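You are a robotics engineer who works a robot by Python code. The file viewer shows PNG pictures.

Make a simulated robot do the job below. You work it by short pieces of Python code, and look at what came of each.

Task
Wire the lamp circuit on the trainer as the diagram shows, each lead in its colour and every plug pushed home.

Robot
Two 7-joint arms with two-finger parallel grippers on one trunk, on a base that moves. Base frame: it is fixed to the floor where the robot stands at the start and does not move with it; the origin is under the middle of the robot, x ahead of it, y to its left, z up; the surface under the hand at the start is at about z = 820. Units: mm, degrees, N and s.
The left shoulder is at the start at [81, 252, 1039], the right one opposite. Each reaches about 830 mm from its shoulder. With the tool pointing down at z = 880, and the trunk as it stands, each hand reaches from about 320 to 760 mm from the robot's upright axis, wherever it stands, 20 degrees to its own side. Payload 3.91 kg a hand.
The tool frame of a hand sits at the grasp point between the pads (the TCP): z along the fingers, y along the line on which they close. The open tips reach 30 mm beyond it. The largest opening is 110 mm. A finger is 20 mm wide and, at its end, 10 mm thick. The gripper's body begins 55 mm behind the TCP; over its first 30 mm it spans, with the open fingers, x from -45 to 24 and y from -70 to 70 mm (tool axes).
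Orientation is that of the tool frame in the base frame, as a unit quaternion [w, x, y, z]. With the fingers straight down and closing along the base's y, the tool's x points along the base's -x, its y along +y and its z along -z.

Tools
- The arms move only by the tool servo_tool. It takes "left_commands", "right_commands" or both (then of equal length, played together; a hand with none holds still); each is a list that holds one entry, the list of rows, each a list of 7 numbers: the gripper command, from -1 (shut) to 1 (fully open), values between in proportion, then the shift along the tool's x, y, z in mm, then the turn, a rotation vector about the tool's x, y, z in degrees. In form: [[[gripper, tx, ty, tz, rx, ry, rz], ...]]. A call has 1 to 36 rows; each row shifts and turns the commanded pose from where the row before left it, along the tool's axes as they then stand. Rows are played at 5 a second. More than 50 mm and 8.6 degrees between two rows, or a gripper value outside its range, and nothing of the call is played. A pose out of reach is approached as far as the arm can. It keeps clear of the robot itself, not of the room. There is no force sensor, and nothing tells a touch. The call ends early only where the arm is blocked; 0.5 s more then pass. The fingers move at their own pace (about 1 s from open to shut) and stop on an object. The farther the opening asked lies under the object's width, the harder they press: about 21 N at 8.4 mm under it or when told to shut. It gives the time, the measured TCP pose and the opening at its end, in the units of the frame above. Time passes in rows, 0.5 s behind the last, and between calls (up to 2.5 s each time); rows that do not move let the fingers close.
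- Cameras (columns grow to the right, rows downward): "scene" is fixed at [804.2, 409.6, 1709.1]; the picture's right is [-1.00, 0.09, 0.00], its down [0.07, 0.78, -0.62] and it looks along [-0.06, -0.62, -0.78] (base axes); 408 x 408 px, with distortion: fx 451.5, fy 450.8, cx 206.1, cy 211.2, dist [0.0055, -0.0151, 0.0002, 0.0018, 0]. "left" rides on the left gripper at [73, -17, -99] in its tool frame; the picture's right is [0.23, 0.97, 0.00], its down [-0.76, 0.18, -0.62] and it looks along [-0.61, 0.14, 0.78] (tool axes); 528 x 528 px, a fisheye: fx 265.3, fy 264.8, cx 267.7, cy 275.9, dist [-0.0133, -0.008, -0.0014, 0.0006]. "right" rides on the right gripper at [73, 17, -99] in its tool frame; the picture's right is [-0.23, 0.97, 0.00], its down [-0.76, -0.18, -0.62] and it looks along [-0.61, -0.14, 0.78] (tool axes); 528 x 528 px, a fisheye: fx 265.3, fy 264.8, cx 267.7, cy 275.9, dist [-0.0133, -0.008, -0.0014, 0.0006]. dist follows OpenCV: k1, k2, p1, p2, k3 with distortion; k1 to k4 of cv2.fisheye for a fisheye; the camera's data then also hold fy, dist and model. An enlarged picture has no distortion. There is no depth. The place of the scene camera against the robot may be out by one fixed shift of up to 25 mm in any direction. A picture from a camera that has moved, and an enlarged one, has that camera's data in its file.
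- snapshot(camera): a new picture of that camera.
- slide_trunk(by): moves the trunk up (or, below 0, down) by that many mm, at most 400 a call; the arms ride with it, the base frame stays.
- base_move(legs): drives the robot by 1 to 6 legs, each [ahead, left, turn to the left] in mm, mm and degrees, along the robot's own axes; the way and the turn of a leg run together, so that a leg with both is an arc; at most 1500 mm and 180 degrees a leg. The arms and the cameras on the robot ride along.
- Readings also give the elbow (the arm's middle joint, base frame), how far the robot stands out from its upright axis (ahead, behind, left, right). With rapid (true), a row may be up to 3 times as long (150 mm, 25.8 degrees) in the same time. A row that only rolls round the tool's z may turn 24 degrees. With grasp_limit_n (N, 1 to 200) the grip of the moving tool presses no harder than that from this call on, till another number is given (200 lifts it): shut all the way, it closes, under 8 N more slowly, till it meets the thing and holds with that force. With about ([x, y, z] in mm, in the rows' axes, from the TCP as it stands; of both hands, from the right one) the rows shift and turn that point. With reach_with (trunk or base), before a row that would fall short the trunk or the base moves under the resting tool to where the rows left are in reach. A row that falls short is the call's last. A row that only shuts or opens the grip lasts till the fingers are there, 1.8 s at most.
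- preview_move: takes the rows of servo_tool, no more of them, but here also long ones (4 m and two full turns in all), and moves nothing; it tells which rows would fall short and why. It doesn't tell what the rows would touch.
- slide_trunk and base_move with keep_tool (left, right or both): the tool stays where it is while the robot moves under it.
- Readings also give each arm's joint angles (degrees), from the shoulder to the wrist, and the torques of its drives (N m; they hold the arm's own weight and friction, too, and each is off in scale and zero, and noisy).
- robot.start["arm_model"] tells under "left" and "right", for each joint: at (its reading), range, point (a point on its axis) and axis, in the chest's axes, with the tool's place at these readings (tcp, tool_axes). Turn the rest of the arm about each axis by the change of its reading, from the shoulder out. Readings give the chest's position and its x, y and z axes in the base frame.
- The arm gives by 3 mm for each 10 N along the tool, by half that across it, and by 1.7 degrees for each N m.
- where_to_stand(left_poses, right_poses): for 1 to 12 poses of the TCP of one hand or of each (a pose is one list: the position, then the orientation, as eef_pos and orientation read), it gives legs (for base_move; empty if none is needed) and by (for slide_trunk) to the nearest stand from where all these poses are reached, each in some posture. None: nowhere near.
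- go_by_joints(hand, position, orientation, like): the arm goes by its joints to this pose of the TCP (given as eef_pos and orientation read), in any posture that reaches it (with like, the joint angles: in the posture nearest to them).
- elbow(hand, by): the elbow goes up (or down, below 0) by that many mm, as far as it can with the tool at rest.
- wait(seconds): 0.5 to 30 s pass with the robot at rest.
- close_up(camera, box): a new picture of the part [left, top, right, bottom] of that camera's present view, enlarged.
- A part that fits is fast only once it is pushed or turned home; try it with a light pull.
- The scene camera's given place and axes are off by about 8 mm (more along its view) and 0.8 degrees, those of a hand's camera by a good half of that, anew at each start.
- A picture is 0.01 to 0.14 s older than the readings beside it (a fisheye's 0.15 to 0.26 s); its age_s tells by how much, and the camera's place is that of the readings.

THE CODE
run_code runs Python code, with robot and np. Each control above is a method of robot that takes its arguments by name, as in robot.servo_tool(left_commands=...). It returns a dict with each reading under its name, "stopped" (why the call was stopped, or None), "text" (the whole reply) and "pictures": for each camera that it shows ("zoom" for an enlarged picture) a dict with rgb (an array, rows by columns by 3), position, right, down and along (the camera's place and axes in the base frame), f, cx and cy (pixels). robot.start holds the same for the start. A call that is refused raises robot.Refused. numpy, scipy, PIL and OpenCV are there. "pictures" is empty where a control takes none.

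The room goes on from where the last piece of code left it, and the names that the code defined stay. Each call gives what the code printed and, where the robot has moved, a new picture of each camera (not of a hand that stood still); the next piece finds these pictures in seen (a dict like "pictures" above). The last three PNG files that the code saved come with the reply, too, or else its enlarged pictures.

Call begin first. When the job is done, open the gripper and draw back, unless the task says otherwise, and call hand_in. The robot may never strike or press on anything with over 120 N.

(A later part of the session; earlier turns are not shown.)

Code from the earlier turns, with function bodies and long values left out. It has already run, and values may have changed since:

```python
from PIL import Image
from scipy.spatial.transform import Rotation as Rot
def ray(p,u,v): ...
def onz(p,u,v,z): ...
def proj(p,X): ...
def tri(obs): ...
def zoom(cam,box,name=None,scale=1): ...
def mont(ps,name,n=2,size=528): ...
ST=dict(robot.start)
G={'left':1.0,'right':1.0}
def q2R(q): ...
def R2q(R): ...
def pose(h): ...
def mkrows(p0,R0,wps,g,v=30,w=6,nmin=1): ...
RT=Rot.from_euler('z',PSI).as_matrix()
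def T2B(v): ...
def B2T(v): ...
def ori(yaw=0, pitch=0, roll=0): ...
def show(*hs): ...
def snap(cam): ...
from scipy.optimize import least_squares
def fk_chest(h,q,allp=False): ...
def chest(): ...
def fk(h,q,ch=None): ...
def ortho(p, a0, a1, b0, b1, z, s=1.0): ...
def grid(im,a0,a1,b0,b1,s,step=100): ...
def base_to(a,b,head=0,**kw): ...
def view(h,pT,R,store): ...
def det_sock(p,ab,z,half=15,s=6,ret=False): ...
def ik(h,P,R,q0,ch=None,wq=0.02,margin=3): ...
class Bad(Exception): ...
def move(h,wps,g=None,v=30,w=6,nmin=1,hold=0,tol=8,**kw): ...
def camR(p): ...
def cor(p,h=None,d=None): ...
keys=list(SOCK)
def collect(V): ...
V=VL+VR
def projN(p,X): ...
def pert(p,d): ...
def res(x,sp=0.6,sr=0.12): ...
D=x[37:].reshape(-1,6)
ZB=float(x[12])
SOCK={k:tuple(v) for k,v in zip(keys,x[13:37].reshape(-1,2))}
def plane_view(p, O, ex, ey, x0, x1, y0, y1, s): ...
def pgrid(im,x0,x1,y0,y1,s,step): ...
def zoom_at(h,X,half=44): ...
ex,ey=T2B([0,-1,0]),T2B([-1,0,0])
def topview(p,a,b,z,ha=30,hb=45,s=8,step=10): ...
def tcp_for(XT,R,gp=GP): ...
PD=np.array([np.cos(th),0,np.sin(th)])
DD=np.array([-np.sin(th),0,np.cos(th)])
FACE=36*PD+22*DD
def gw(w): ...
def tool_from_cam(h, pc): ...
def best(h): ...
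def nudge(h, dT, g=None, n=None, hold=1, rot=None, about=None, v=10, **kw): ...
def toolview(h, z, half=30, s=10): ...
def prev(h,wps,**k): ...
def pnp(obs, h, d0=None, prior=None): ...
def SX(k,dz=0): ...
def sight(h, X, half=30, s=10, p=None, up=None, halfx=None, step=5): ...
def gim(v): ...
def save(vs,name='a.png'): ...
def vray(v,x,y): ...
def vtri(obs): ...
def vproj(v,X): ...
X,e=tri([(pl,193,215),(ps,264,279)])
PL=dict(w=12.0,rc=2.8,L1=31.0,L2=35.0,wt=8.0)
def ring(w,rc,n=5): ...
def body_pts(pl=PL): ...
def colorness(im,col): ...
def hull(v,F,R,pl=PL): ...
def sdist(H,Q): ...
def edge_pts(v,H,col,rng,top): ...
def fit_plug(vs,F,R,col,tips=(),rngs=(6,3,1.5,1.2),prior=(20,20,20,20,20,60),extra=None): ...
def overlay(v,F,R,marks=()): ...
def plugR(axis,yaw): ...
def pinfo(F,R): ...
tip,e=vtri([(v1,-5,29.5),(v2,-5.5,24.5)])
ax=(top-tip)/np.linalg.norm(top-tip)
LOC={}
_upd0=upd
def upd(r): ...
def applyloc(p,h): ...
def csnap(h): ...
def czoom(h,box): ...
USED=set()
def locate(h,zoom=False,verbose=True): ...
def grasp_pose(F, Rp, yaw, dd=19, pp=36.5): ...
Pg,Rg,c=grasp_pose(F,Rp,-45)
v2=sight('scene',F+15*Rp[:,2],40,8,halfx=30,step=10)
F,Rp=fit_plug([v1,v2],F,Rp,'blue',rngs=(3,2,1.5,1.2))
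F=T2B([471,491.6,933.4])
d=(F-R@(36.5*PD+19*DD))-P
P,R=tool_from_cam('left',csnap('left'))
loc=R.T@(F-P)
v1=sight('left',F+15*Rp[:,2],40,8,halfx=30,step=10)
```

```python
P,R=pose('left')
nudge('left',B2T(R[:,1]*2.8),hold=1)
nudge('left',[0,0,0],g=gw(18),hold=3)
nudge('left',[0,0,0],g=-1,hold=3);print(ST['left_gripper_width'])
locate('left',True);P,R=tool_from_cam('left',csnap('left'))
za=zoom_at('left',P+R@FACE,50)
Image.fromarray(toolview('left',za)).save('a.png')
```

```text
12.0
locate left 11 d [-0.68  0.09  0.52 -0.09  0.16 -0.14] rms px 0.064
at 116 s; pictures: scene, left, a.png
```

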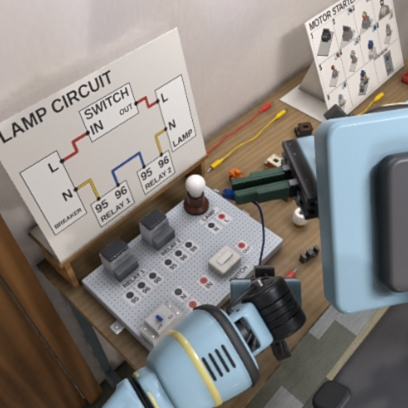

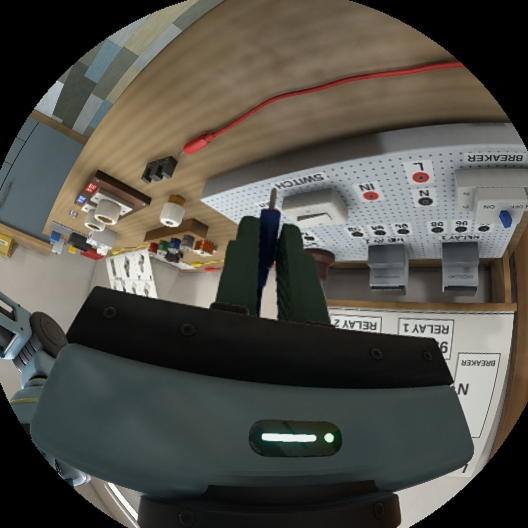

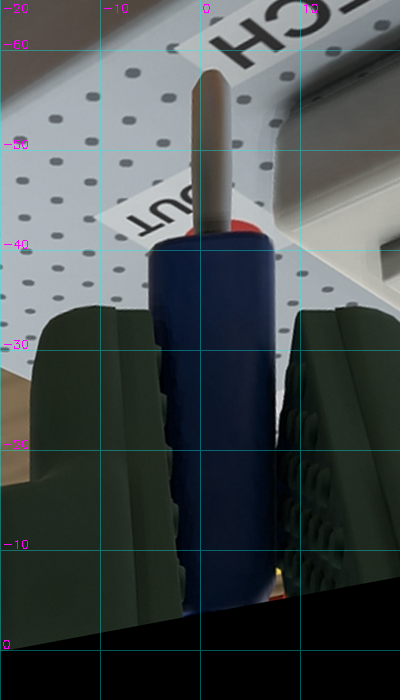

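```python
def interp(p0,R0,wps,n):
    # n rows for each leg
    rows=[];p,R=p0,R0
    for (p1,R1),k in zip(wps,n):
        rv=Rot.from_matrix(R.T@R1).as_rotvec();dR=Rot.from_rotvec(rv/k).as_matrix();dp=(np.array(p1)-p)/k
        for i in range(k):
            rows.append([float(x) for x in R.T@dp]+[float(x) for x in np.degrees(rv/k)]);R=R@dR;p=p+dp
    return rows
def move2(wl,wr,v=18,w=5,hold=1,tol=8):
    if isinstance(wl,tuple): wl=[wl]
    if isinstance(wr,tuple): wr=[wr]
    W={'left':wl,'right':wr};n=[]
    for i in range(len(wl)):
        k=1
        for h in W:
            p,R=pose(h) if i==0 else W[h][i-1];p1,R1=W[h][i]
            k=max(k,np.ceil(np.linalg.norm(p1-p)/v),np.ceil(np.degrees(Rot.from_matrix(R.T@R1).magnitude())/w))
        n.append(int(k))
    rows={h:[[G[h]]+r for r in interp(*pose(h),W[h],n)]+[[G[h],0,0,0,0,0,0]]*hold for h in W}
    for i in range(0,len(rows['left']),36):
        r=upd(robot.servo_tool(left_commands=[rows['left'][i:i+36]],right_commands=[rows['right'][i:i+36]]))
        if r.get('stopped'): break
    for h in W:
        p,R=pose(h);e=np.linalg.norm(p-W[h][-1][0]);a=np.degrees(Rot.from_matrix(R.T@W[h][-1][1]).magnitude())
        if e>tol or a>3 or r.get('stopped'):
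            print(r['text']);show();raise Bad('move2 %s off by %.1f mm %.1f deg'%(h,e,a))
    return r
def chain(h,wps,q=None):
    q=np.array(ST[h+'_joint angles']) if q is None else np.array(q,float)
    for P,R in wps:
        q,e1,e2=ik(h,P,R,q);print(h,np.round(q).astype(int),round(e1,1),round(e2,1))
    return q
wl=[(T2B([500,535,975]),ori(-46,38)),(T2B([535,545,975]),ori(-46,38))]
wr=[(T2B([490,480,1150]),ori(58,65,180)),(T2B([505,450,1075]),ori(60,40,180))]
chain('left',wl);chain('right',wr+[(T2B([505,450,1075]),ori(60,40,r)) for r in(120,60,0)])
move2(wl,wr,hold=2);show()
```

```text
left [137  40 -86 130  78 -67  51] 0.0 0.0
left [136  41 -86 124  79 -66  43] 0.0 0.0
right [ 135   37  -62  124 -100   59   40] 0.0 0.0
right [135  35 -67 117 -85  75  26] 0.0 0.0
right [134  35 -66 117 -86  76 -34] 0.0 0.0
right [133  34 -65 117 -86  77 -94] 0.0 0.0
right [ 132   34  -64  117  -87   78 -154] 0.0 0.0
left pT [533.26 544.28 975.2 ] z [ 0.43 -0.44 -0.79] x [-0.55  0.57 -0.61] w 12.0 q [136  41 -86 124  79 -66  44] elb [ 396.  930. 1094.]
right pT [ 505.21  449.91 1072.9 ] z [ 0.32  0.56 -0.77] x [0.38 0.66 0.64] w 10.9 q [138  36 -72 117 -84  72  26] elb [ 393.   60. 1114.]
t 119.1 baseT [ 43.84 487.61] -0.4 trunk [-296.0, 218.0] out [517.0, 317.0, 511.0, 497.0] chestT [ 109.51  488.36 1044.1 ]
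at 119 s; pictures: scene, right, left
```

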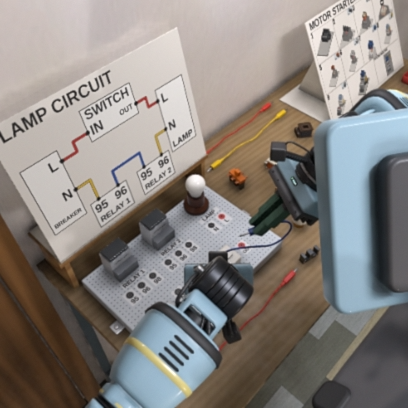

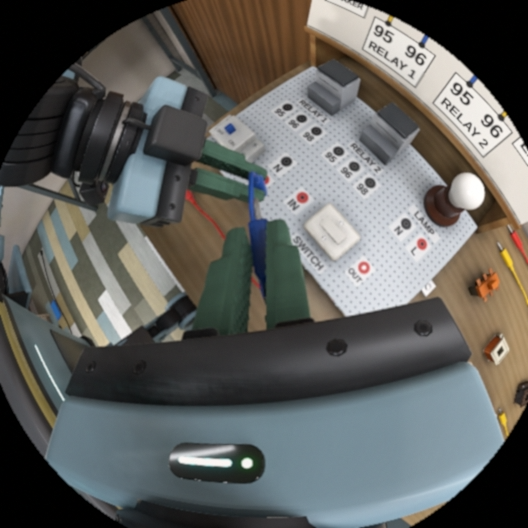

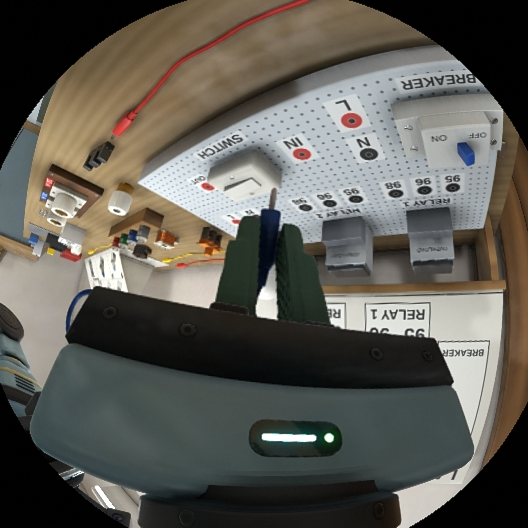

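```python
move('right',(T2B([505,455,1072]),ori(58,40,90)),w=8,hold=2);z1=zoom('scene',[200,160,320,280])
move('right',(T2B([510,455,1065]),ori(50,38,0)),w=8,hold=2);z2=zoom('scene',[200,160,320,280]);show();mont([z1,z2],'a.png')
```

```text
left pT [533.41 544.28 974.7 ] z [ 0.43 -0.44 -0.79] x [-0.55  0.57 -0.61] w 12.0 q [136  41 -87 124  78 -65  44] elb [ 399.  928. 1096.]
right pT [ 510.29  457.04 1065.7 ] z [ 0.4   0.47 -0.79] x [-0.51 -0.6  -0.61] w 10.9 q [ 137   33  -71  118  -91   77 -140] elb [ 404.   77. 1116.]
t 124.7 baseT [ 43.84 487.61] -0.4 trunk [-296.0, 218.0] out [517.0, 316.0, 511.0, 478.0] chestT [ 108.89  487.98 1050.3 ]
at 125 s; pictures: scene, right, a.png
```

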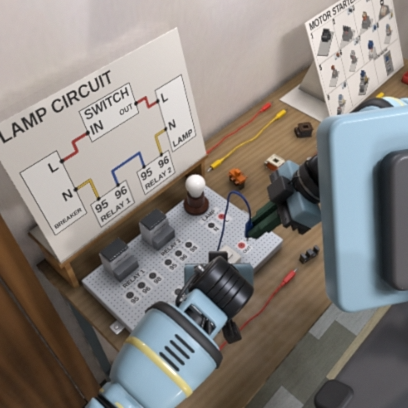

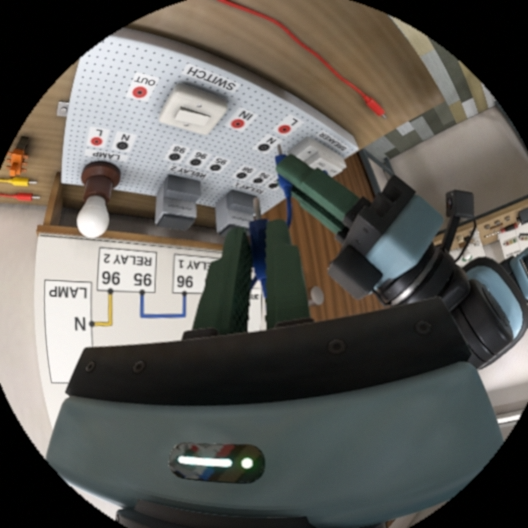

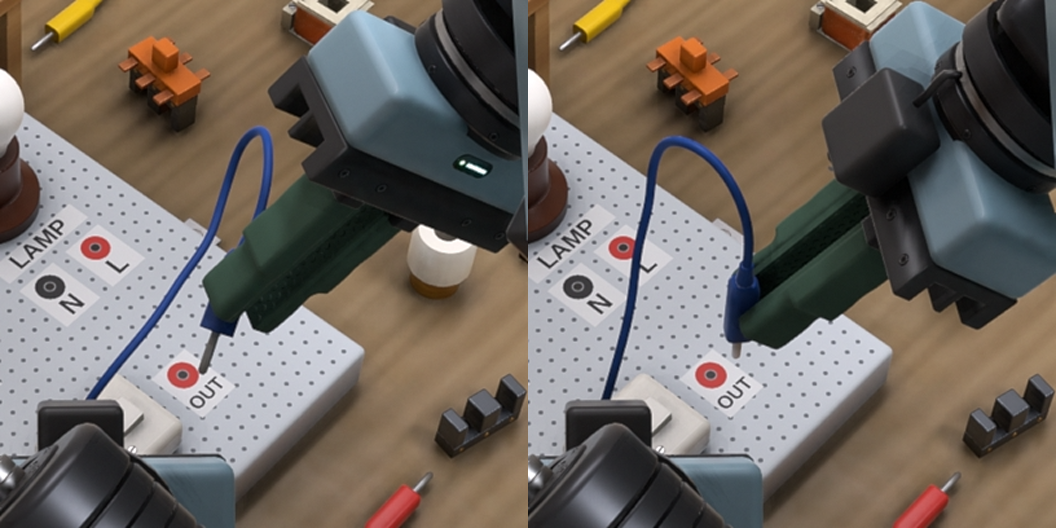

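```python
VC=[pert(cor(p),D[i]) for i,p in enumerate(V)]
def vsight(p,X,half,s,halfx=None,step=10):
    X=np.array(X,float);d=X-p['position'];d/=np.linalg.norm(d);ex=np.cross(d,[0,0,1.]);ex/=np.linalg.norm(ex);ey=np.cross(d,ex);hx=halfx or half
    return dict(z=p,X=X,ex=ex,ey=ey,im=plane_view(p,X,ex,ey,-hx,hx,-half,half,s),hx=hx,hy=half,s=s,o=p['position'],step=step)
def tp(name,obs):
    X,e=tri([(VC[i],u,v) for i,u,v in obs]);print(name,np.round(B2T(X)),np.round(e,1))
tp('lever',[(0,360,217),(1,850-528,116),(2,227,688-528),(3,690-528,689-528)])
a=pgrid(plane_view(VC[6],T2B([590,0,0]),T2B([0,-1,0]),np.array([0,0,-1.]),-720,-330,-960,-820,4),-720,-330,-960,-820,4,20)
b=pgrid(plane_view(VC[6],T2B([740,0,0]),T2B([0,-1,0]),np.array([0,0,-1.]),-720,-330,-980,-820,4),-720,-330,-980,-820,4,20)
Image.fromarray(np.vstack([a,b])).save('a.png');print(B2T(VC[6]['position']))
Image.fromarray(pgrid(plane_view(VC[3],np.array([0,0,ZB]),ex,ey,-730,-300,-810,-510,3),-730,-300,-810,-510,3,20)).save('b.png')
```

```text
lever [580. 656. 889.] [0.5 0.5 0.2 0.7]
[439.51 520.97 995.52]
at 125 s; pictures: a.png, b.png
```

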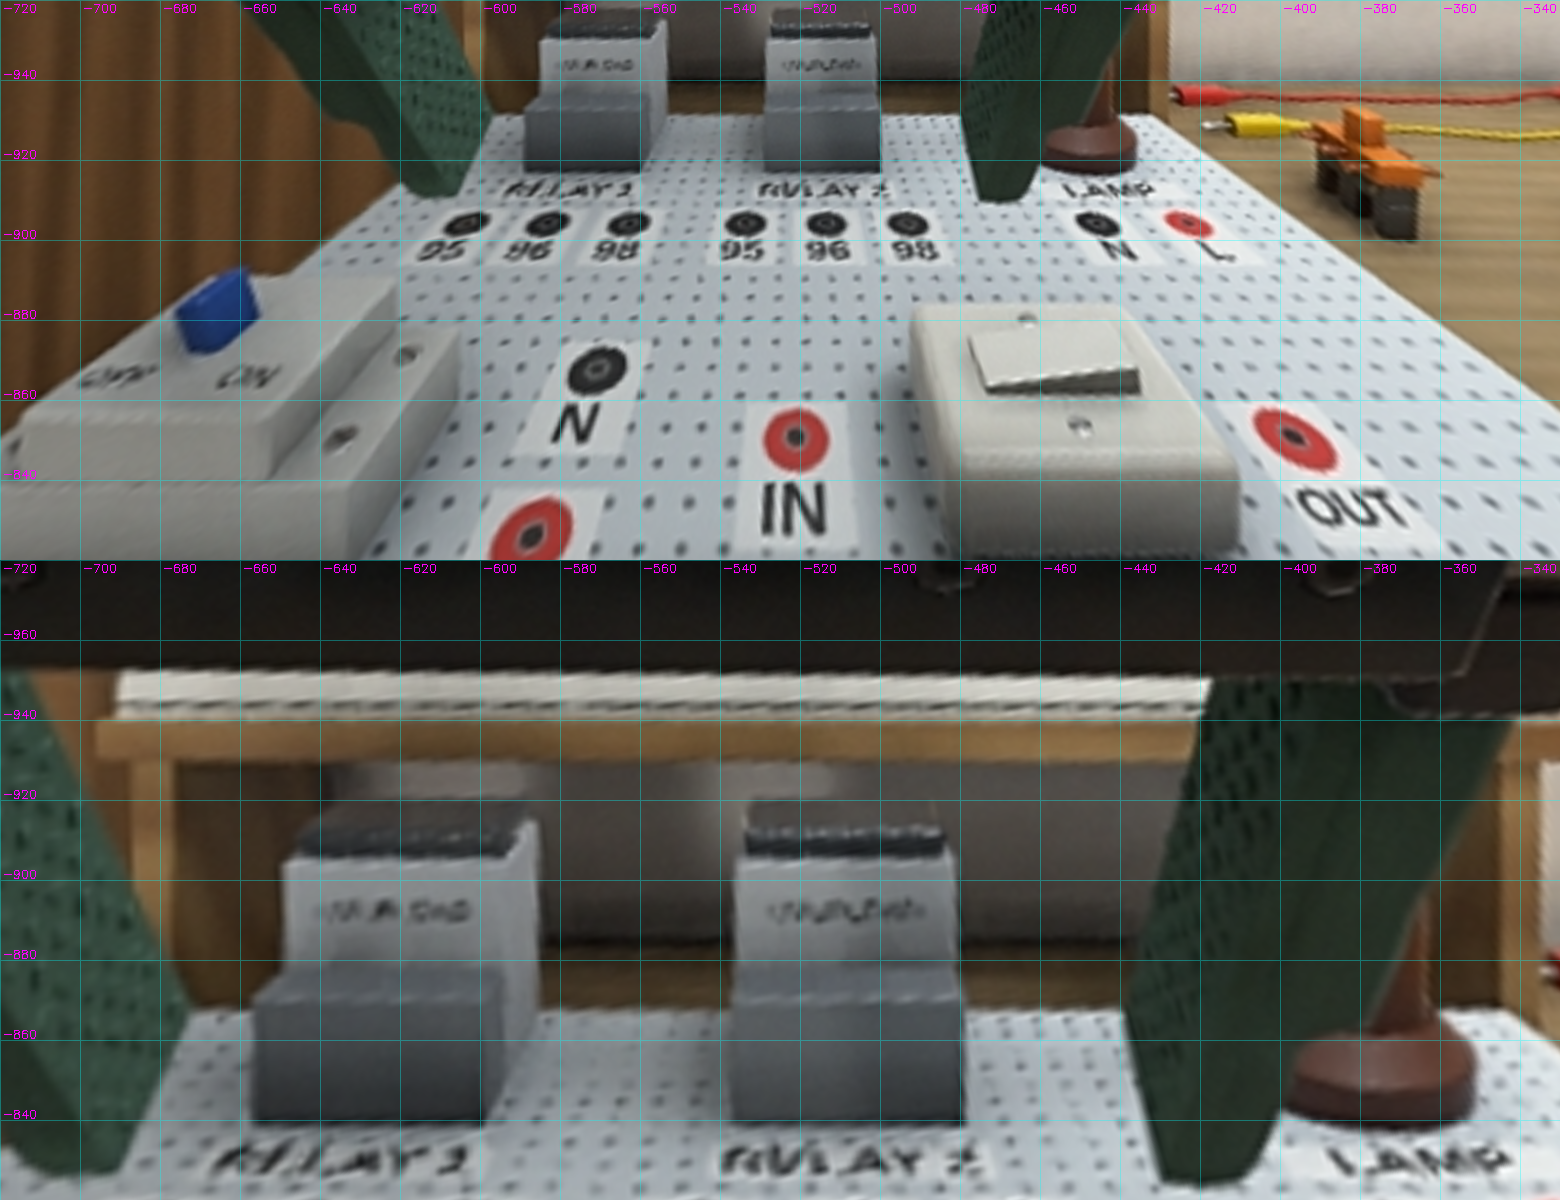

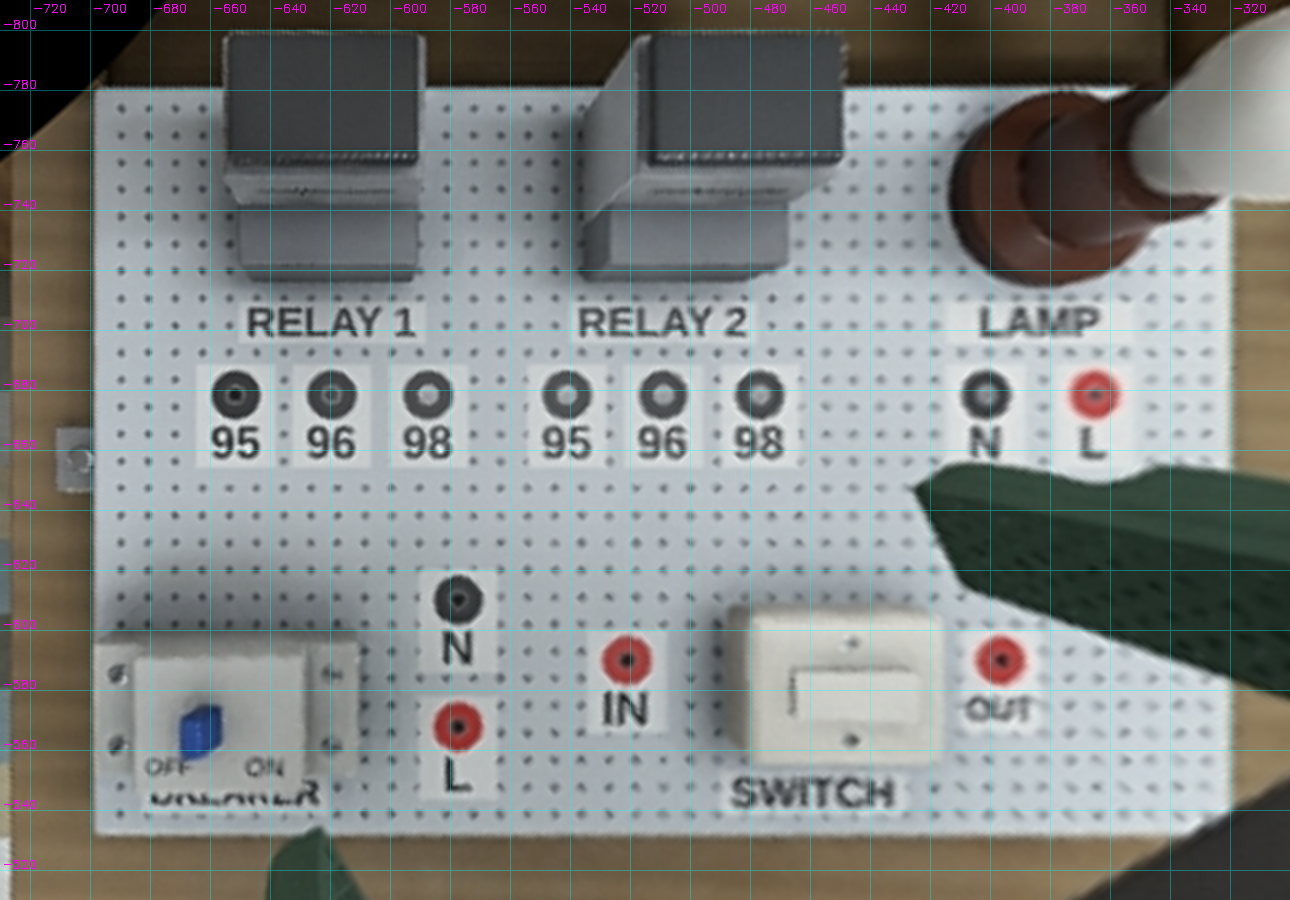

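```python
def boxpts(x0,x1,y0,y1,z0,z1,st=8):
    g=[np.linspace(a,b,max(2,int((b-a)/st)+1)) for a,b in((x0,x1),(y0,y1),(z0,z1))]
    P=np.stack(np.meshgrid(*g),-1).reshape(-1,3);m=(np.isin(P[:,0],[x0,x1])|np.isin(P[:,1],[y0,y1])|np.isin(P[:,2],[z0,z1]));return P[m]
def sph(c,r,n=150):
    i=np.arange(n)+.5;ph=np.arccos(1-2*i/n);t=np.pi*(1+5**.5)*i;return np.array(c)+r*np.c_[np.cos(t)*np.sin(ph),np.sin(t)*np.sin(ph),np.cos(ph)]
def hand_pts(h,w=12):
    sg=-1 if h=='left' else 1;parts={}
    f=[]
    for s_ in(1,-1):
        for (z0,z1,t) in((5,31,10),(-50,5,18)):
            a,b=sorted([s_*w/2,s_*(w/2+t)]);f.append(boxpts(-10.5,10.5,a,b,z0,z1,4))
    parts['fing']=np.vstack(f);parts['body']=np.vstack([boxpts(-28,27,-70,70,-106,-50),boxpts(-47,-28,-20,20,-97,-60)])
    parts['cam']=np.vstack([sph([80,sg*19,-108],23),sph([55,sg*12,-125],12)]);parts['wrist']=np.vstack([sph([0,0,-125],42),sph([0,0,-190],75,400)])
    return parts
OBST={'board':(532,780,320,700,820,ZB),'breaker':(556,600,612,696,850,881),'lever':(572,588,648,664,850,893),'switch':(561,609,428,490,850,877),
 'rel1':(717,776,592,648,850,913),'rel2':(717,776,481,537,850,913),'lamp':(714,777,352,414,850,868),'bulb':(722,769,360,406,850,965),'diagram':(785,910,305,710,820,1230),'table':(365,905,-900,760,780,820),'wall':(910,1000,-900,1500,0,2000)}
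def bdist(Q,b):
    lo=np.array(b[0::2]);hi=np.array(b[1::2]);return np.linalg.norm(np.maximum(0,np.maximum(lo-Q,Q-hi)),axis=1).min()
def clear(h,P,R,w=12,lim=25,other=None):
    out=[]
    ob=dict(OBST);ob.update({'plug_'+k:(SOCK[k][0]-7,SOCK[k][0]+7,SOCK[k][1]-7,SOCK[k][1]+7,850,850+50) for k in USED})
    HP={n:(P+Q@R.T) for n,Q in hand_pts(h,w).items()}
    for n,Q in HP.items():
        for k,b in ob.items():
            d=bdist(Q@RT,b)
            if d<lim: out.append('%s-%s %.0f'%(n,k,d))
    if other is not None:
        from scipy.spatial import cKDTree
        h2='left' if h=='right' else 'right';Q2=np.vstack(list(hand_pts(h2,12).values()))@other[1].T+other[0]
        out.append('other hand %.0f'%cKDTree(Q2).query(np.vstack(list(HP.values())))[0].min())
    return out
INH={'left':39.5*PD+19*DD+[0,1,0],'right':34*PD+21*DD+[0,.7,0]}    # face of the plug in the tool frame (rough)
def at(h,XT,yaw,pitch=38): 
    R=ori(yaw,pitch);return T2B(XT)-R@INH[h],R
A=at('left',[*SOCK['R1_96'],ZB],-45);B=at('right',[665,500,ZB+55],35)
print(clear('left',*A,other=B));print(clear('right',*B))
A2=at('left',[*SOCK['R1_96'],ZB+45],-45);B2=at('right',[665,500,ZB+75],35)
A1=at('left',[650,600,ZB+90],-45);B1=at('right',[635,485,ZB+120],40)
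chain('left',[A1,A2,A]);chain('right',[B1,B2,B]);print(clear('left',*A1,other=B1))
```

```text
['fing-board 9', 'fing-rel1 22', 'body-lever 24', 'cam-breaker 24', 'other hand 67']
[]
left [132  45 -85 105  87 -62  19] 0.0 0.0
left [127  45 -87 101  85 -58  13] 0.0 0.0
left [123  46 -89 101  81 -53  14] 0.0 0.0
right [ 131   26  -79  101 -103   72 -143] 0.0 0.0
right [ 127   22  -83   96 -110   69 -138] 0.0 0.0
right [ 125   22  -84   97 -112   67 -137] 0.0 0.0
['other hand 57']
at 125 s; pictures: none, as the robot has not moved
```

```python
move2([A1,A2],[B1,B2],v=15,hold=2);show()
def look(h,col,o=None,scene=False,half=32,halfx=25,s=12,dz=5):
    o=o or ('left' if h=='right' else 'right')
    locate(h,True);locate(o,True)
    P,R=tool_from_cam(h,csnap(h));F=P+R@INH[h];X=F+[0,0,dz]
    vs=[sight(h,X,half,s,halfx=halfx),sight(o,X,half,s,halfx=halfx)]
    if scene: vs.append(sight('scene',X,half,s,halfx=halfx))
    return vs,P,R
vs,P,R=look('left','blue');save(vs)
```

```text
left pT [664.33 636.04 936.1 ] z [ 0.44 -0.43 -0.79] x [-0.56  0.55 -0.62] w 12.0 q [126  46 -86 101  85 -58  13] elb [ 381.  955. 1058.]
right pT [646.25 488.03 957.7 ] z [ 0.5   0.36 -0.79] x [-0.65 -0.45 -0.62] w 10.9 q [ 126   22  -82   96 -111   69 -138] elb [ 441.  139. 1059.]
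t 127.8 baseT [ 43.84 487.61] -0.4 trunk [-296.0, 218.0] out [648.0, 315.0, 538.0, 412.0] chestT [ 108.01  488.5  1053.9 ]
locate left 14 d [ 2.   -0.57 -0.41  0.02  0.14 -0.24] rms px 0.06
locate right 12 d [ 1.39 -1.53  0.71 -0.04  0.18  0.05] rms px 0.036
at 128 s; pictures: scene, right, left, a.png
```

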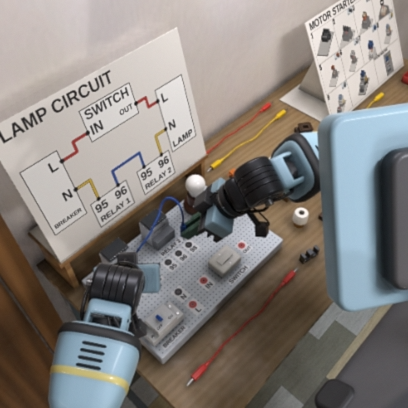

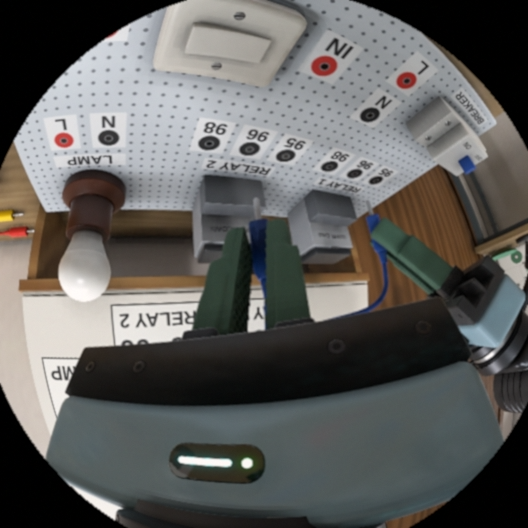

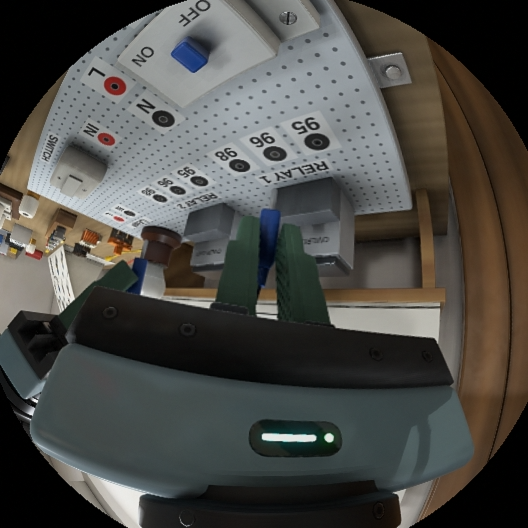

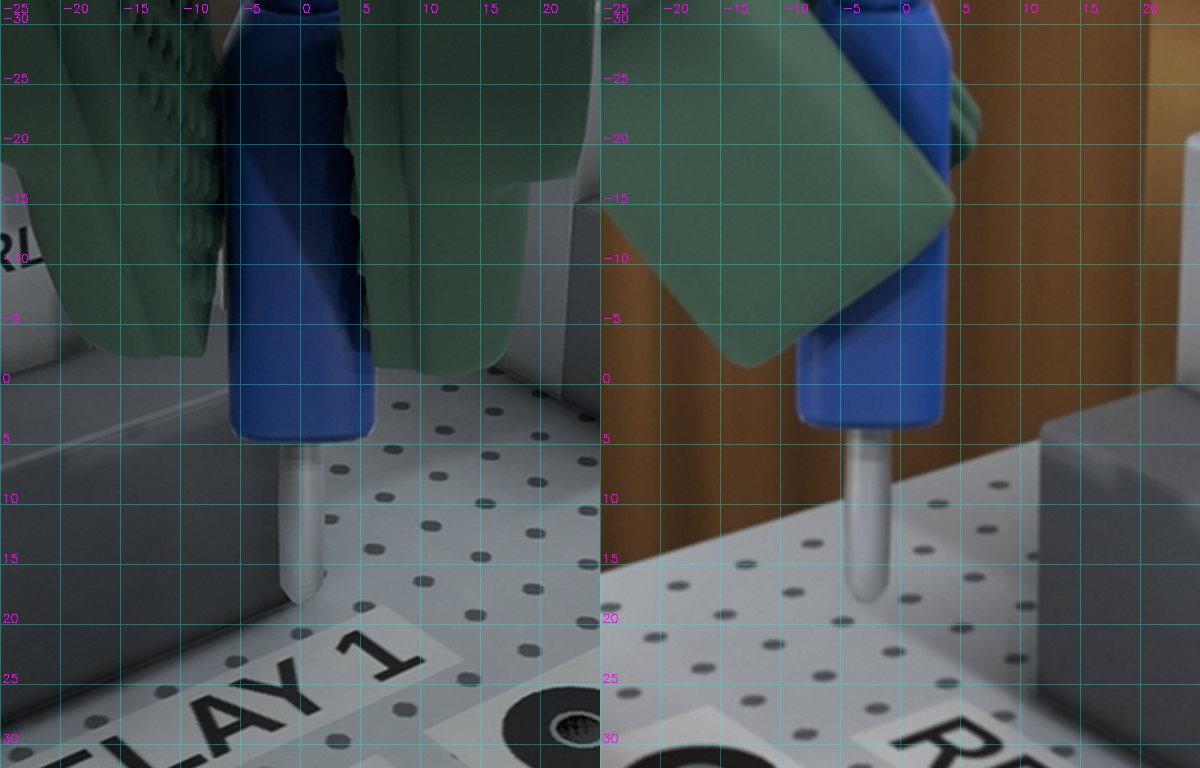

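```python
tip,e=vtri([(vs[0],0.1,18.2),(vs[1],-2.8,18.2)]);print(B2T(tip),e)
F,Rp=fit_plug(vs,tip+[0,0,18],plugR(np.array([0,0,1.]),-45),'blue',tips=[(vs[0],0.1,17.7),(vs[1],-2.8,17.7)],rngs=(2,1.5,1.2));pinfo(F,Rp)
def f(x):
    pl=dict(w=x[6],rc=x[7],L1=x[8],L2=x[8]+4.5,wt=x[9]);F1=F+x[:3];R1=Rp@Rot.from_rotvec(np.radians(x[3:6])).as_matrix()
    return np.concatenate([sdist(hull(v,F1,R1,pl),v['Q'])/.1 for v in vs]+[(vproj(v,F1-x[10]*R1[:,2])-t)/.1 for v,t in zip(vs,([.1,17.7],[-2.8,17.7]))]+[(x[6:10]-[12,2.8,30,8])/[.5,.5,2,1]])
s=least_squares(f,np.r_[np.zeros(6),12,2.8,30,8,17.5],loss='cauchy');print(s.x)
save([overlay(v,F,Rp) for v in vs])
```

```text
[678.27 624.26 880.86] [0.17 0.17]
fit: pts [47, 53] med [0.11, 0.03]
face [678.48 623.92 899.72] tip [678.43 624.29 881.73] lean(a,b) deg [ 0.16 -1.18] flat yaw -40.4
[-0.04  0.01 -0.01 -0.6   0.12  0.28 11.99  3.16 29.83  7.6  18.15]
at 128 s; pictures: a.png
```

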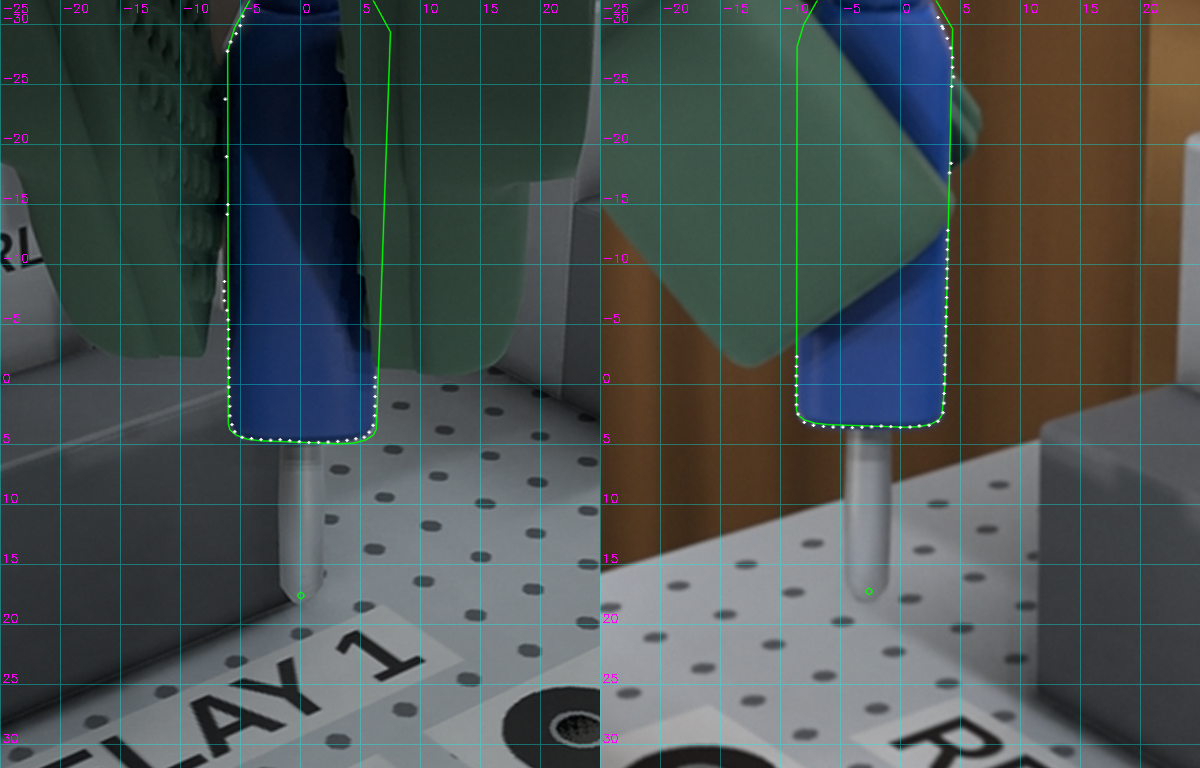

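```python
PL.update(w=12.0,rc=3.1,L1=29.8,L2=34.3,wt=7.6)
INR={}
def sethold(h,F,Rp):
    P,R=tool_from_cam(h,csnap(h));INH[h]=R.T@(F-P);INR[h]=R.T@Rp
    print('in hand p,d,y',INH[h]@PD,INH[h]@DD,INH[h][1],'axis d,y deg',np.degrees(INR[h][:,2]@DD),np.degrees(INR[h][1,2]))
def held(h):
    P,R=tool_from_cam(h,csnap(h));return P+R@INH[h],R@INR[h]
def aim(h,F,Rp,k,hgt,turn=True,**kw):
    # bring the pin's end over socket k, hgt above the board, and set the plug upright
    tip=F-18.5*Rp[:,2];d=B2T(SX(k,hgt)-tip);rot=np.degrees(B2T(np.cross(Rp[:,2],[0,0,1.])))
    print('aim',d,rot if turn else '')
    return nudge(h,d,rot=rot if turn else None,about=INH[h]-18.5*INR[h][:,2],**kw)
def check(h,col,k,o=None,s=16,half=22,halfx=18,dz=0,fit=True,scene=False):
    o=o or ('left' if h=='right' else 'right')
    locate(h,True);locate(o,True);F,Rp=held(h);print('by own camera: ',end='');pinfo(F,Rp)
    X=F+[0,0,dz-5]
    vs=[sight(c,X,half,s,halfx=halfx) for c in [h,o]+(['scene'] if scene else [])]
    if fit:
        F,Rp=fit_plug(vs,F,Rp,col,rngs=(2,1.2,1.0),prior=(1,1,1,.4,.4,2));pinfo(F,Rp)
    print('tip - socket',B2T(F-18.5*Rp[:,2]-SX(k)),' face over board',round(F[2]-ZB,2))
    save([overlay(v,F,Rp,[SX(k)]) for v in vs]);return F,Rp,vs
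F,Rp=fit_plug(vs,F,Rp,'blue',tips=[(vs[0],0.1,17.2),(vs[1],-2.8,17.2)],rngs=(1.2,1.0));pinfo(F,Rp)
sethold('left',F,Rp)
aim('left',F,Rp,'R1_96',4,hold=2,v=7)
F,Rp,vs=check('left','blue','R1_96')
```

```text
fit: pts [49, 57] med [0.1, 0.06]
face [678.51 623.98 899.68] tip [678.31 624.28 881.68] lean(a,b) deg [ 0.64 -0.96] flat yaw -38.4
in hand p,d,y 35.58239980706232 16.63479182027555 0.46191017396895306 axis d,y deg 1.39273578958321 -0.2621342225016244
aim [  0.21  -4.68 -26.78] [-0.96 -0.64  0.  ]
locate left 11 d [ 1.1  -2.63 -1.68  0.02  0.22 -0.2 ] rms px 0.069
locate right 12 d [ 1.23 -1.97 -0.05 -0.07  0.11  0.04] rms px 0.075
by own camera: face [678.31 617.45 870.67] tip [678.18 617.53 852.67] lean(a,b) deg [ 0.42 -0.24] flat yaw -38.4
fit: pts [36, 39] med [0.07, 0.05]
face [678.6  617.4  870.58] tip [678.63 617.39 852.58] lean(a,b) deg [-0.12  0.03] flat yaw -36.8
tip - socket [ 0.11 -2.22  1.67]  face over board 20.17
at 129 s; pictures: scene, left, a.png
```

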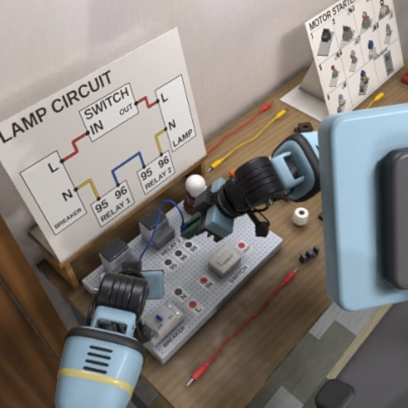

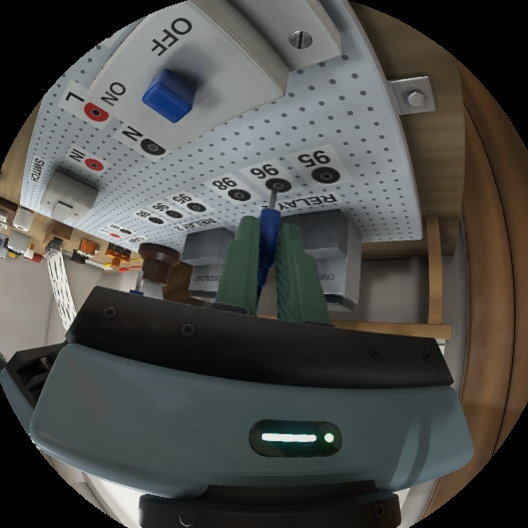

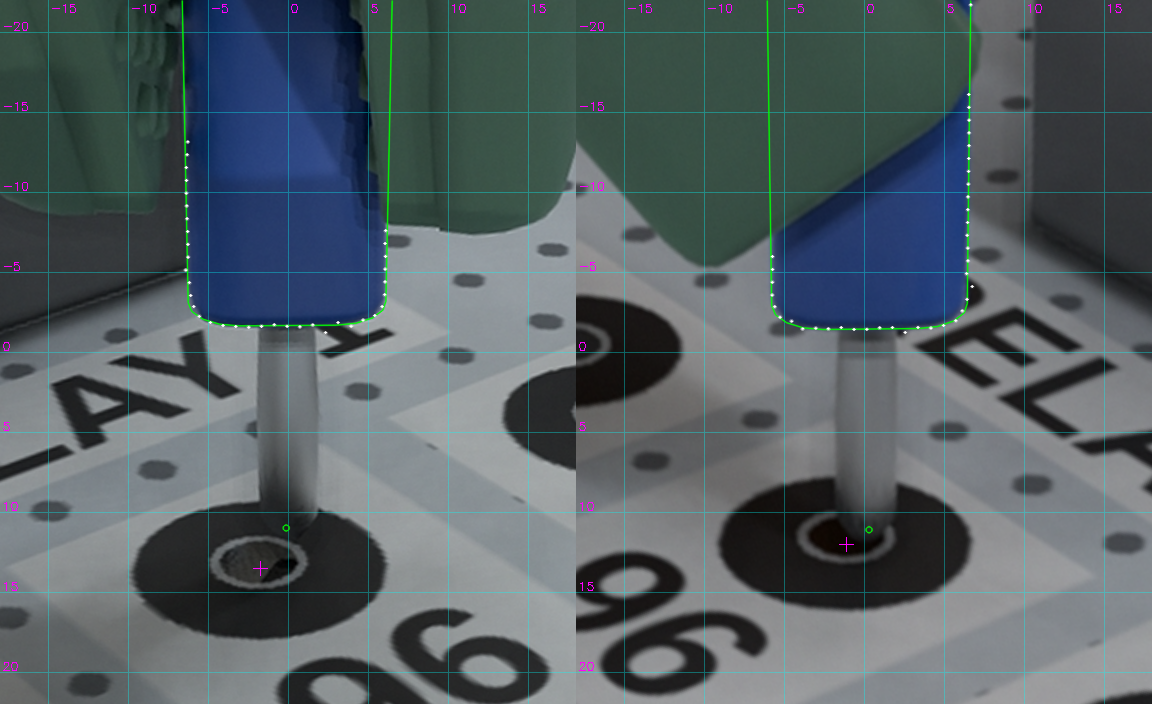

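```python
for i in range(2):
    upd(robot.wait(seconds=1.0));locate('left',True);F,Rp=held('left');print(B2T(F-18.5*Rp[:,2]-SX('R1_96')),B2T(pose('left')[0]),B2T(ST['chest position']))
aim('left',F,Rp,'R1_96',2.5,turn=False,hold=2)
F,Rp,vs=check('left','blue','R1_96')
```

```text
locate left 11 d [ 1.   -2.48 -1.48  0.01  0.24 -0.21] rms px 0.047
[-0.48 -2.21  2.22] [665.26 630.64 907.1 ] [ 108.07  488.71 1053.9 ]
locate left 11 d [ 0.98 -2.43 -1.49  0.01  0.23 -0.2 ] rms px 0.046
[-0.53 -2.17  2.19] [665.18 630.71 907.  ] [ 108.07  488.71 1053.9 ]
aim [0.53 2.17 0.31] 
locate left 10 d [-0.08 -0.24  0.14 -0.04  0.09 -0.04] rms px 0.077
locate right 12 d [ 1.22 -1.84  0.07 -0.07  0.09  0.04] rms px 0.071
by own camera: face [678.23 619.41 871.16] tip [678.13 619.47 853.16] lean(a,b) deg [ 0.31 -0.2 ] flat yaw -38.3
fit: pts [36, 40] med [0.06, 0.05]
face [678.87 619.01 870.78] tip [678.94 618.97 852.78] lean(a,b) deg [-0.24  0.12] flat yaw -38.3
tip - socket [ 0.42 -0.64  1.88]  face over board 20.38
at 132 s; pictures: scene, a.png
```

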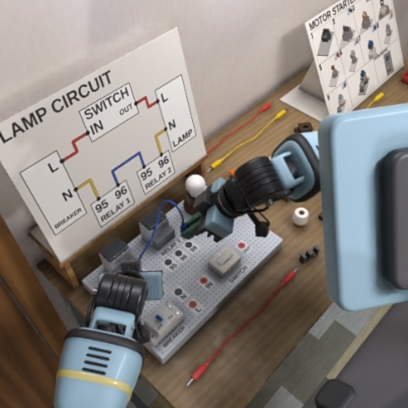

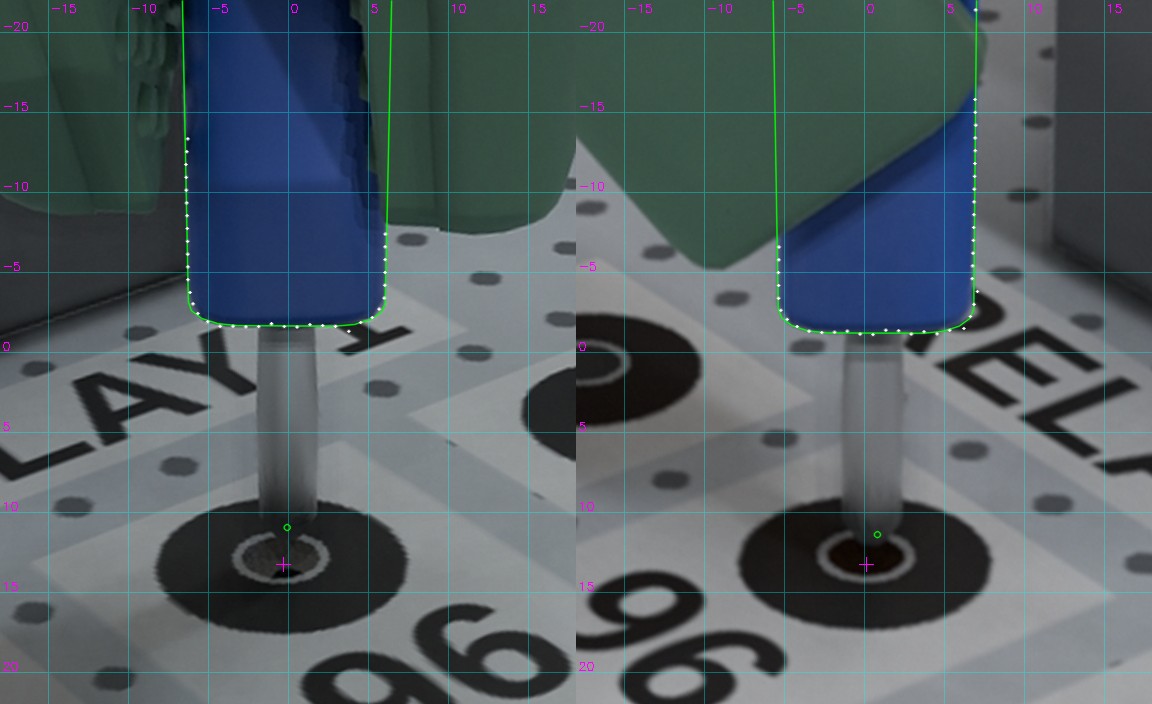

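```python
nudge('left',[-0.1,0.55,0],hold=1)
r=nudge('left',[0,0,-7],n=4,hold=2);print(ST['left_joint torques'])
F,Rp,vs=check('left','blue','R1_96')
```

```text
[15.47, 1.25, 7.23, -2.13, 0.37, 0.18, -0.21]
locate left 14 d [ 1.05 -0.88  0.35  0.04  0.04 -0.08] rms px 0.111
locate right 12 d [ 1.34 -2.07 -0.01 -0.05  0.12  0.06] rms px 0.093
by own camera: face [678.02 619.8  865.33] tip [678.01 619.8  847.33] lean(a,b) deg [ 0.05 -0.01] flat yaw -38.3
fit: pts [37, 40] med [0.09, 0.05]
face [678.27 619.88 865.39] tip [678.39 619.76 847.39] lean(a,b) deg [-0.37  0.39] flat yaw -35.1
tip - socket [-0.13  0.15 -3.51]  face over board 14.99
at 134 s; pictures: scene, left, a.png
```

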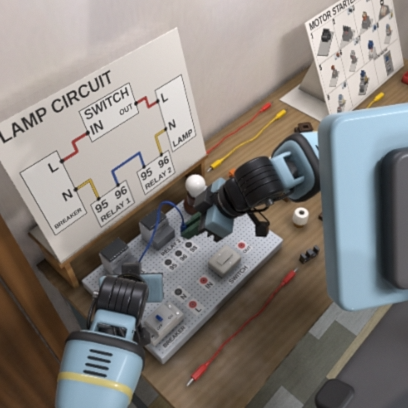

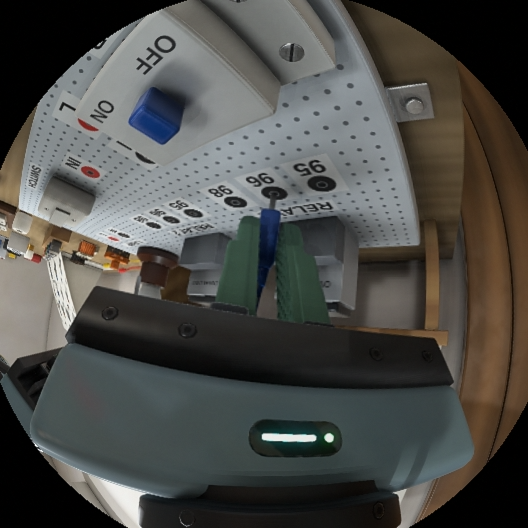

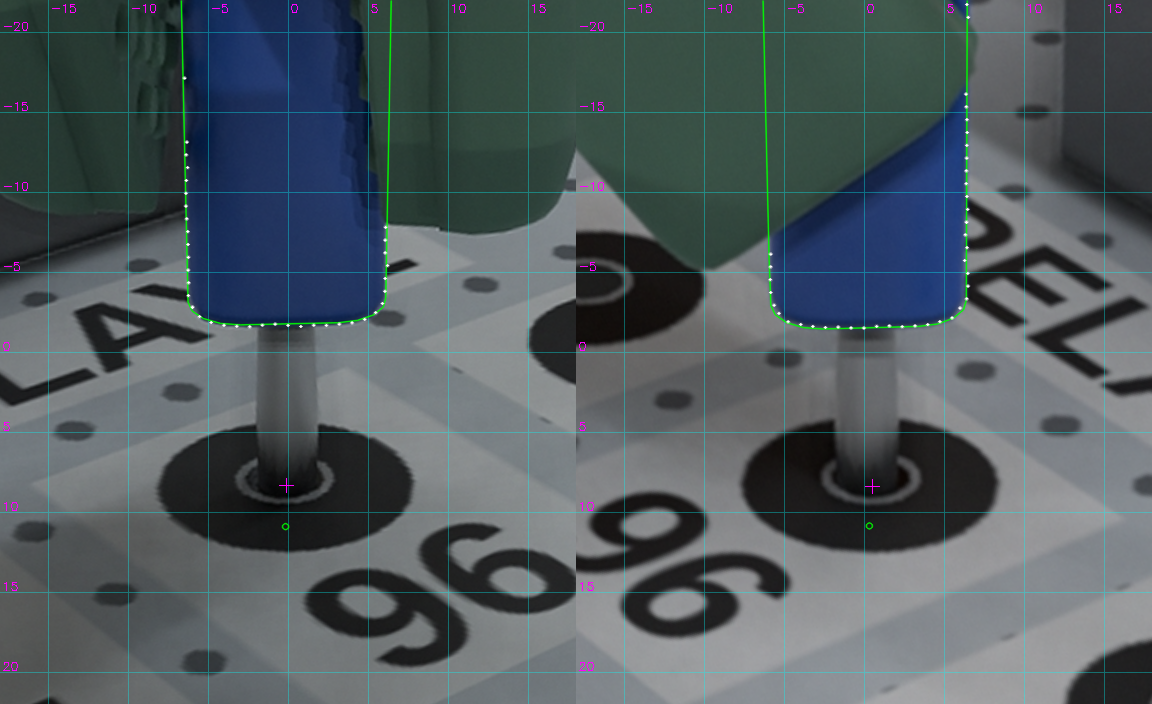

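```python
r=nudge('left',[0,0,-9],n=5,hold=2);print(ST['left_joint torques'])
F,Rp,vs=check('left','blue','R1_96')
```

```text
[14.44, 0.81, 6.01, -1.48, 0.55, 0.35, -0.18]
locate left 13 d [ 0.77 -2.1  -0.75 -0.    0.08 -0.15] rms px 0.082
locate right 10 d [ 1.2  -1.95 -0.02 -0.07  0.09  0.04] rms px 0.032
by own camera: face [678.2  619.84 857.42] tip [678.18 619.89 839.42] lean(a,b) deg [ 0.05 -0.16] flat yaw -38.3
fit: pts [40, 39] med [0.07, 0.06]
face [678.57 619.85 857.38] tip [678.67 619.84 839.38] lean(a,b) deg [-0.32  0.03] flat yaw -35.1
tip - socket [  0.15   0.23 -11.52]  face over board 6.97
at 135 s; pictures: scene, left, a.png
```

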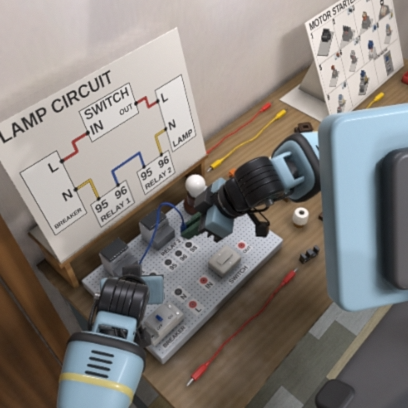

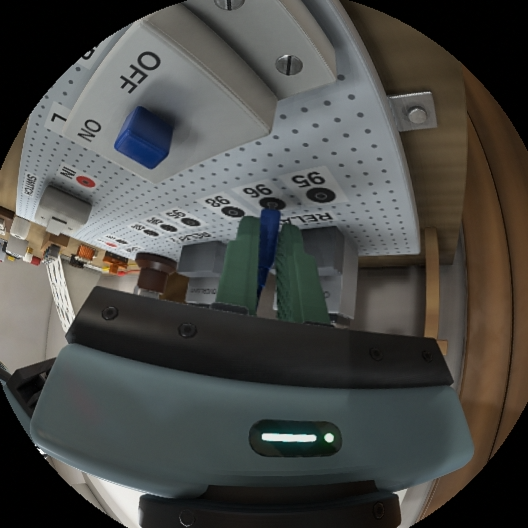

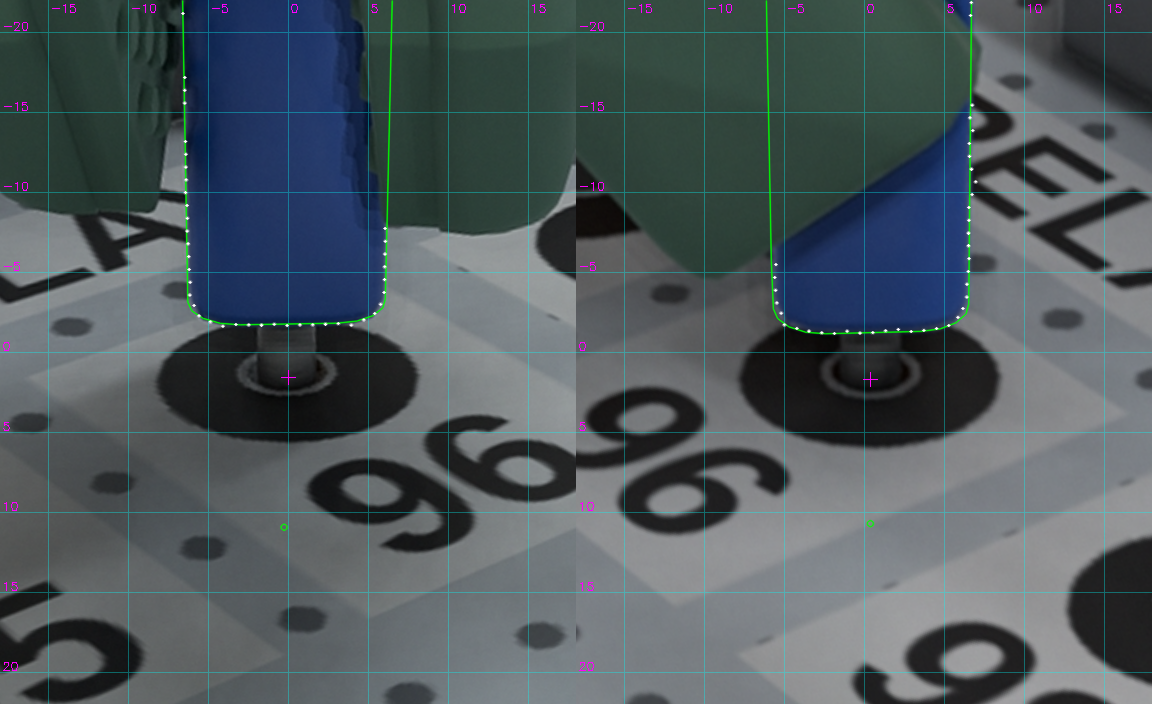

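```python
r=nudge('left',[0,0,-9],n=5,hold=2);print(ST['left_joint torques'])
F,Rp,vs=check('left','blue','R1_96')
```

```text
[11.21, 0.45, 3.84, -2.61, 0.38, -0.35, -0.21]
locate left 12 d [ 0.33 -0.27  0.04 -0.01  0.25 -0.2 ] rms px 0.12
locate right 10 d [ 0.94 -1.63  0.12 -0.09  0.06  0.04] rms px 0.031
by own camera: face [678.26 619.77 853.14] tip [678.33 619.71 835.14] lean(a,b) deg [-0.22  0.19] flat yaw -38.4
fit: pts [36, 38] med [0.17, 0.17]
face [678.47 620.02 853.47] tip [678.58 619.82 835.47] lean(a,b) deg [-0.36  0.64] flat yaw -35.0
tip - socket [  0.07   0.2  -15.43]  face over board 3.07
at 137 s; pictures: scene, left, a.png
```

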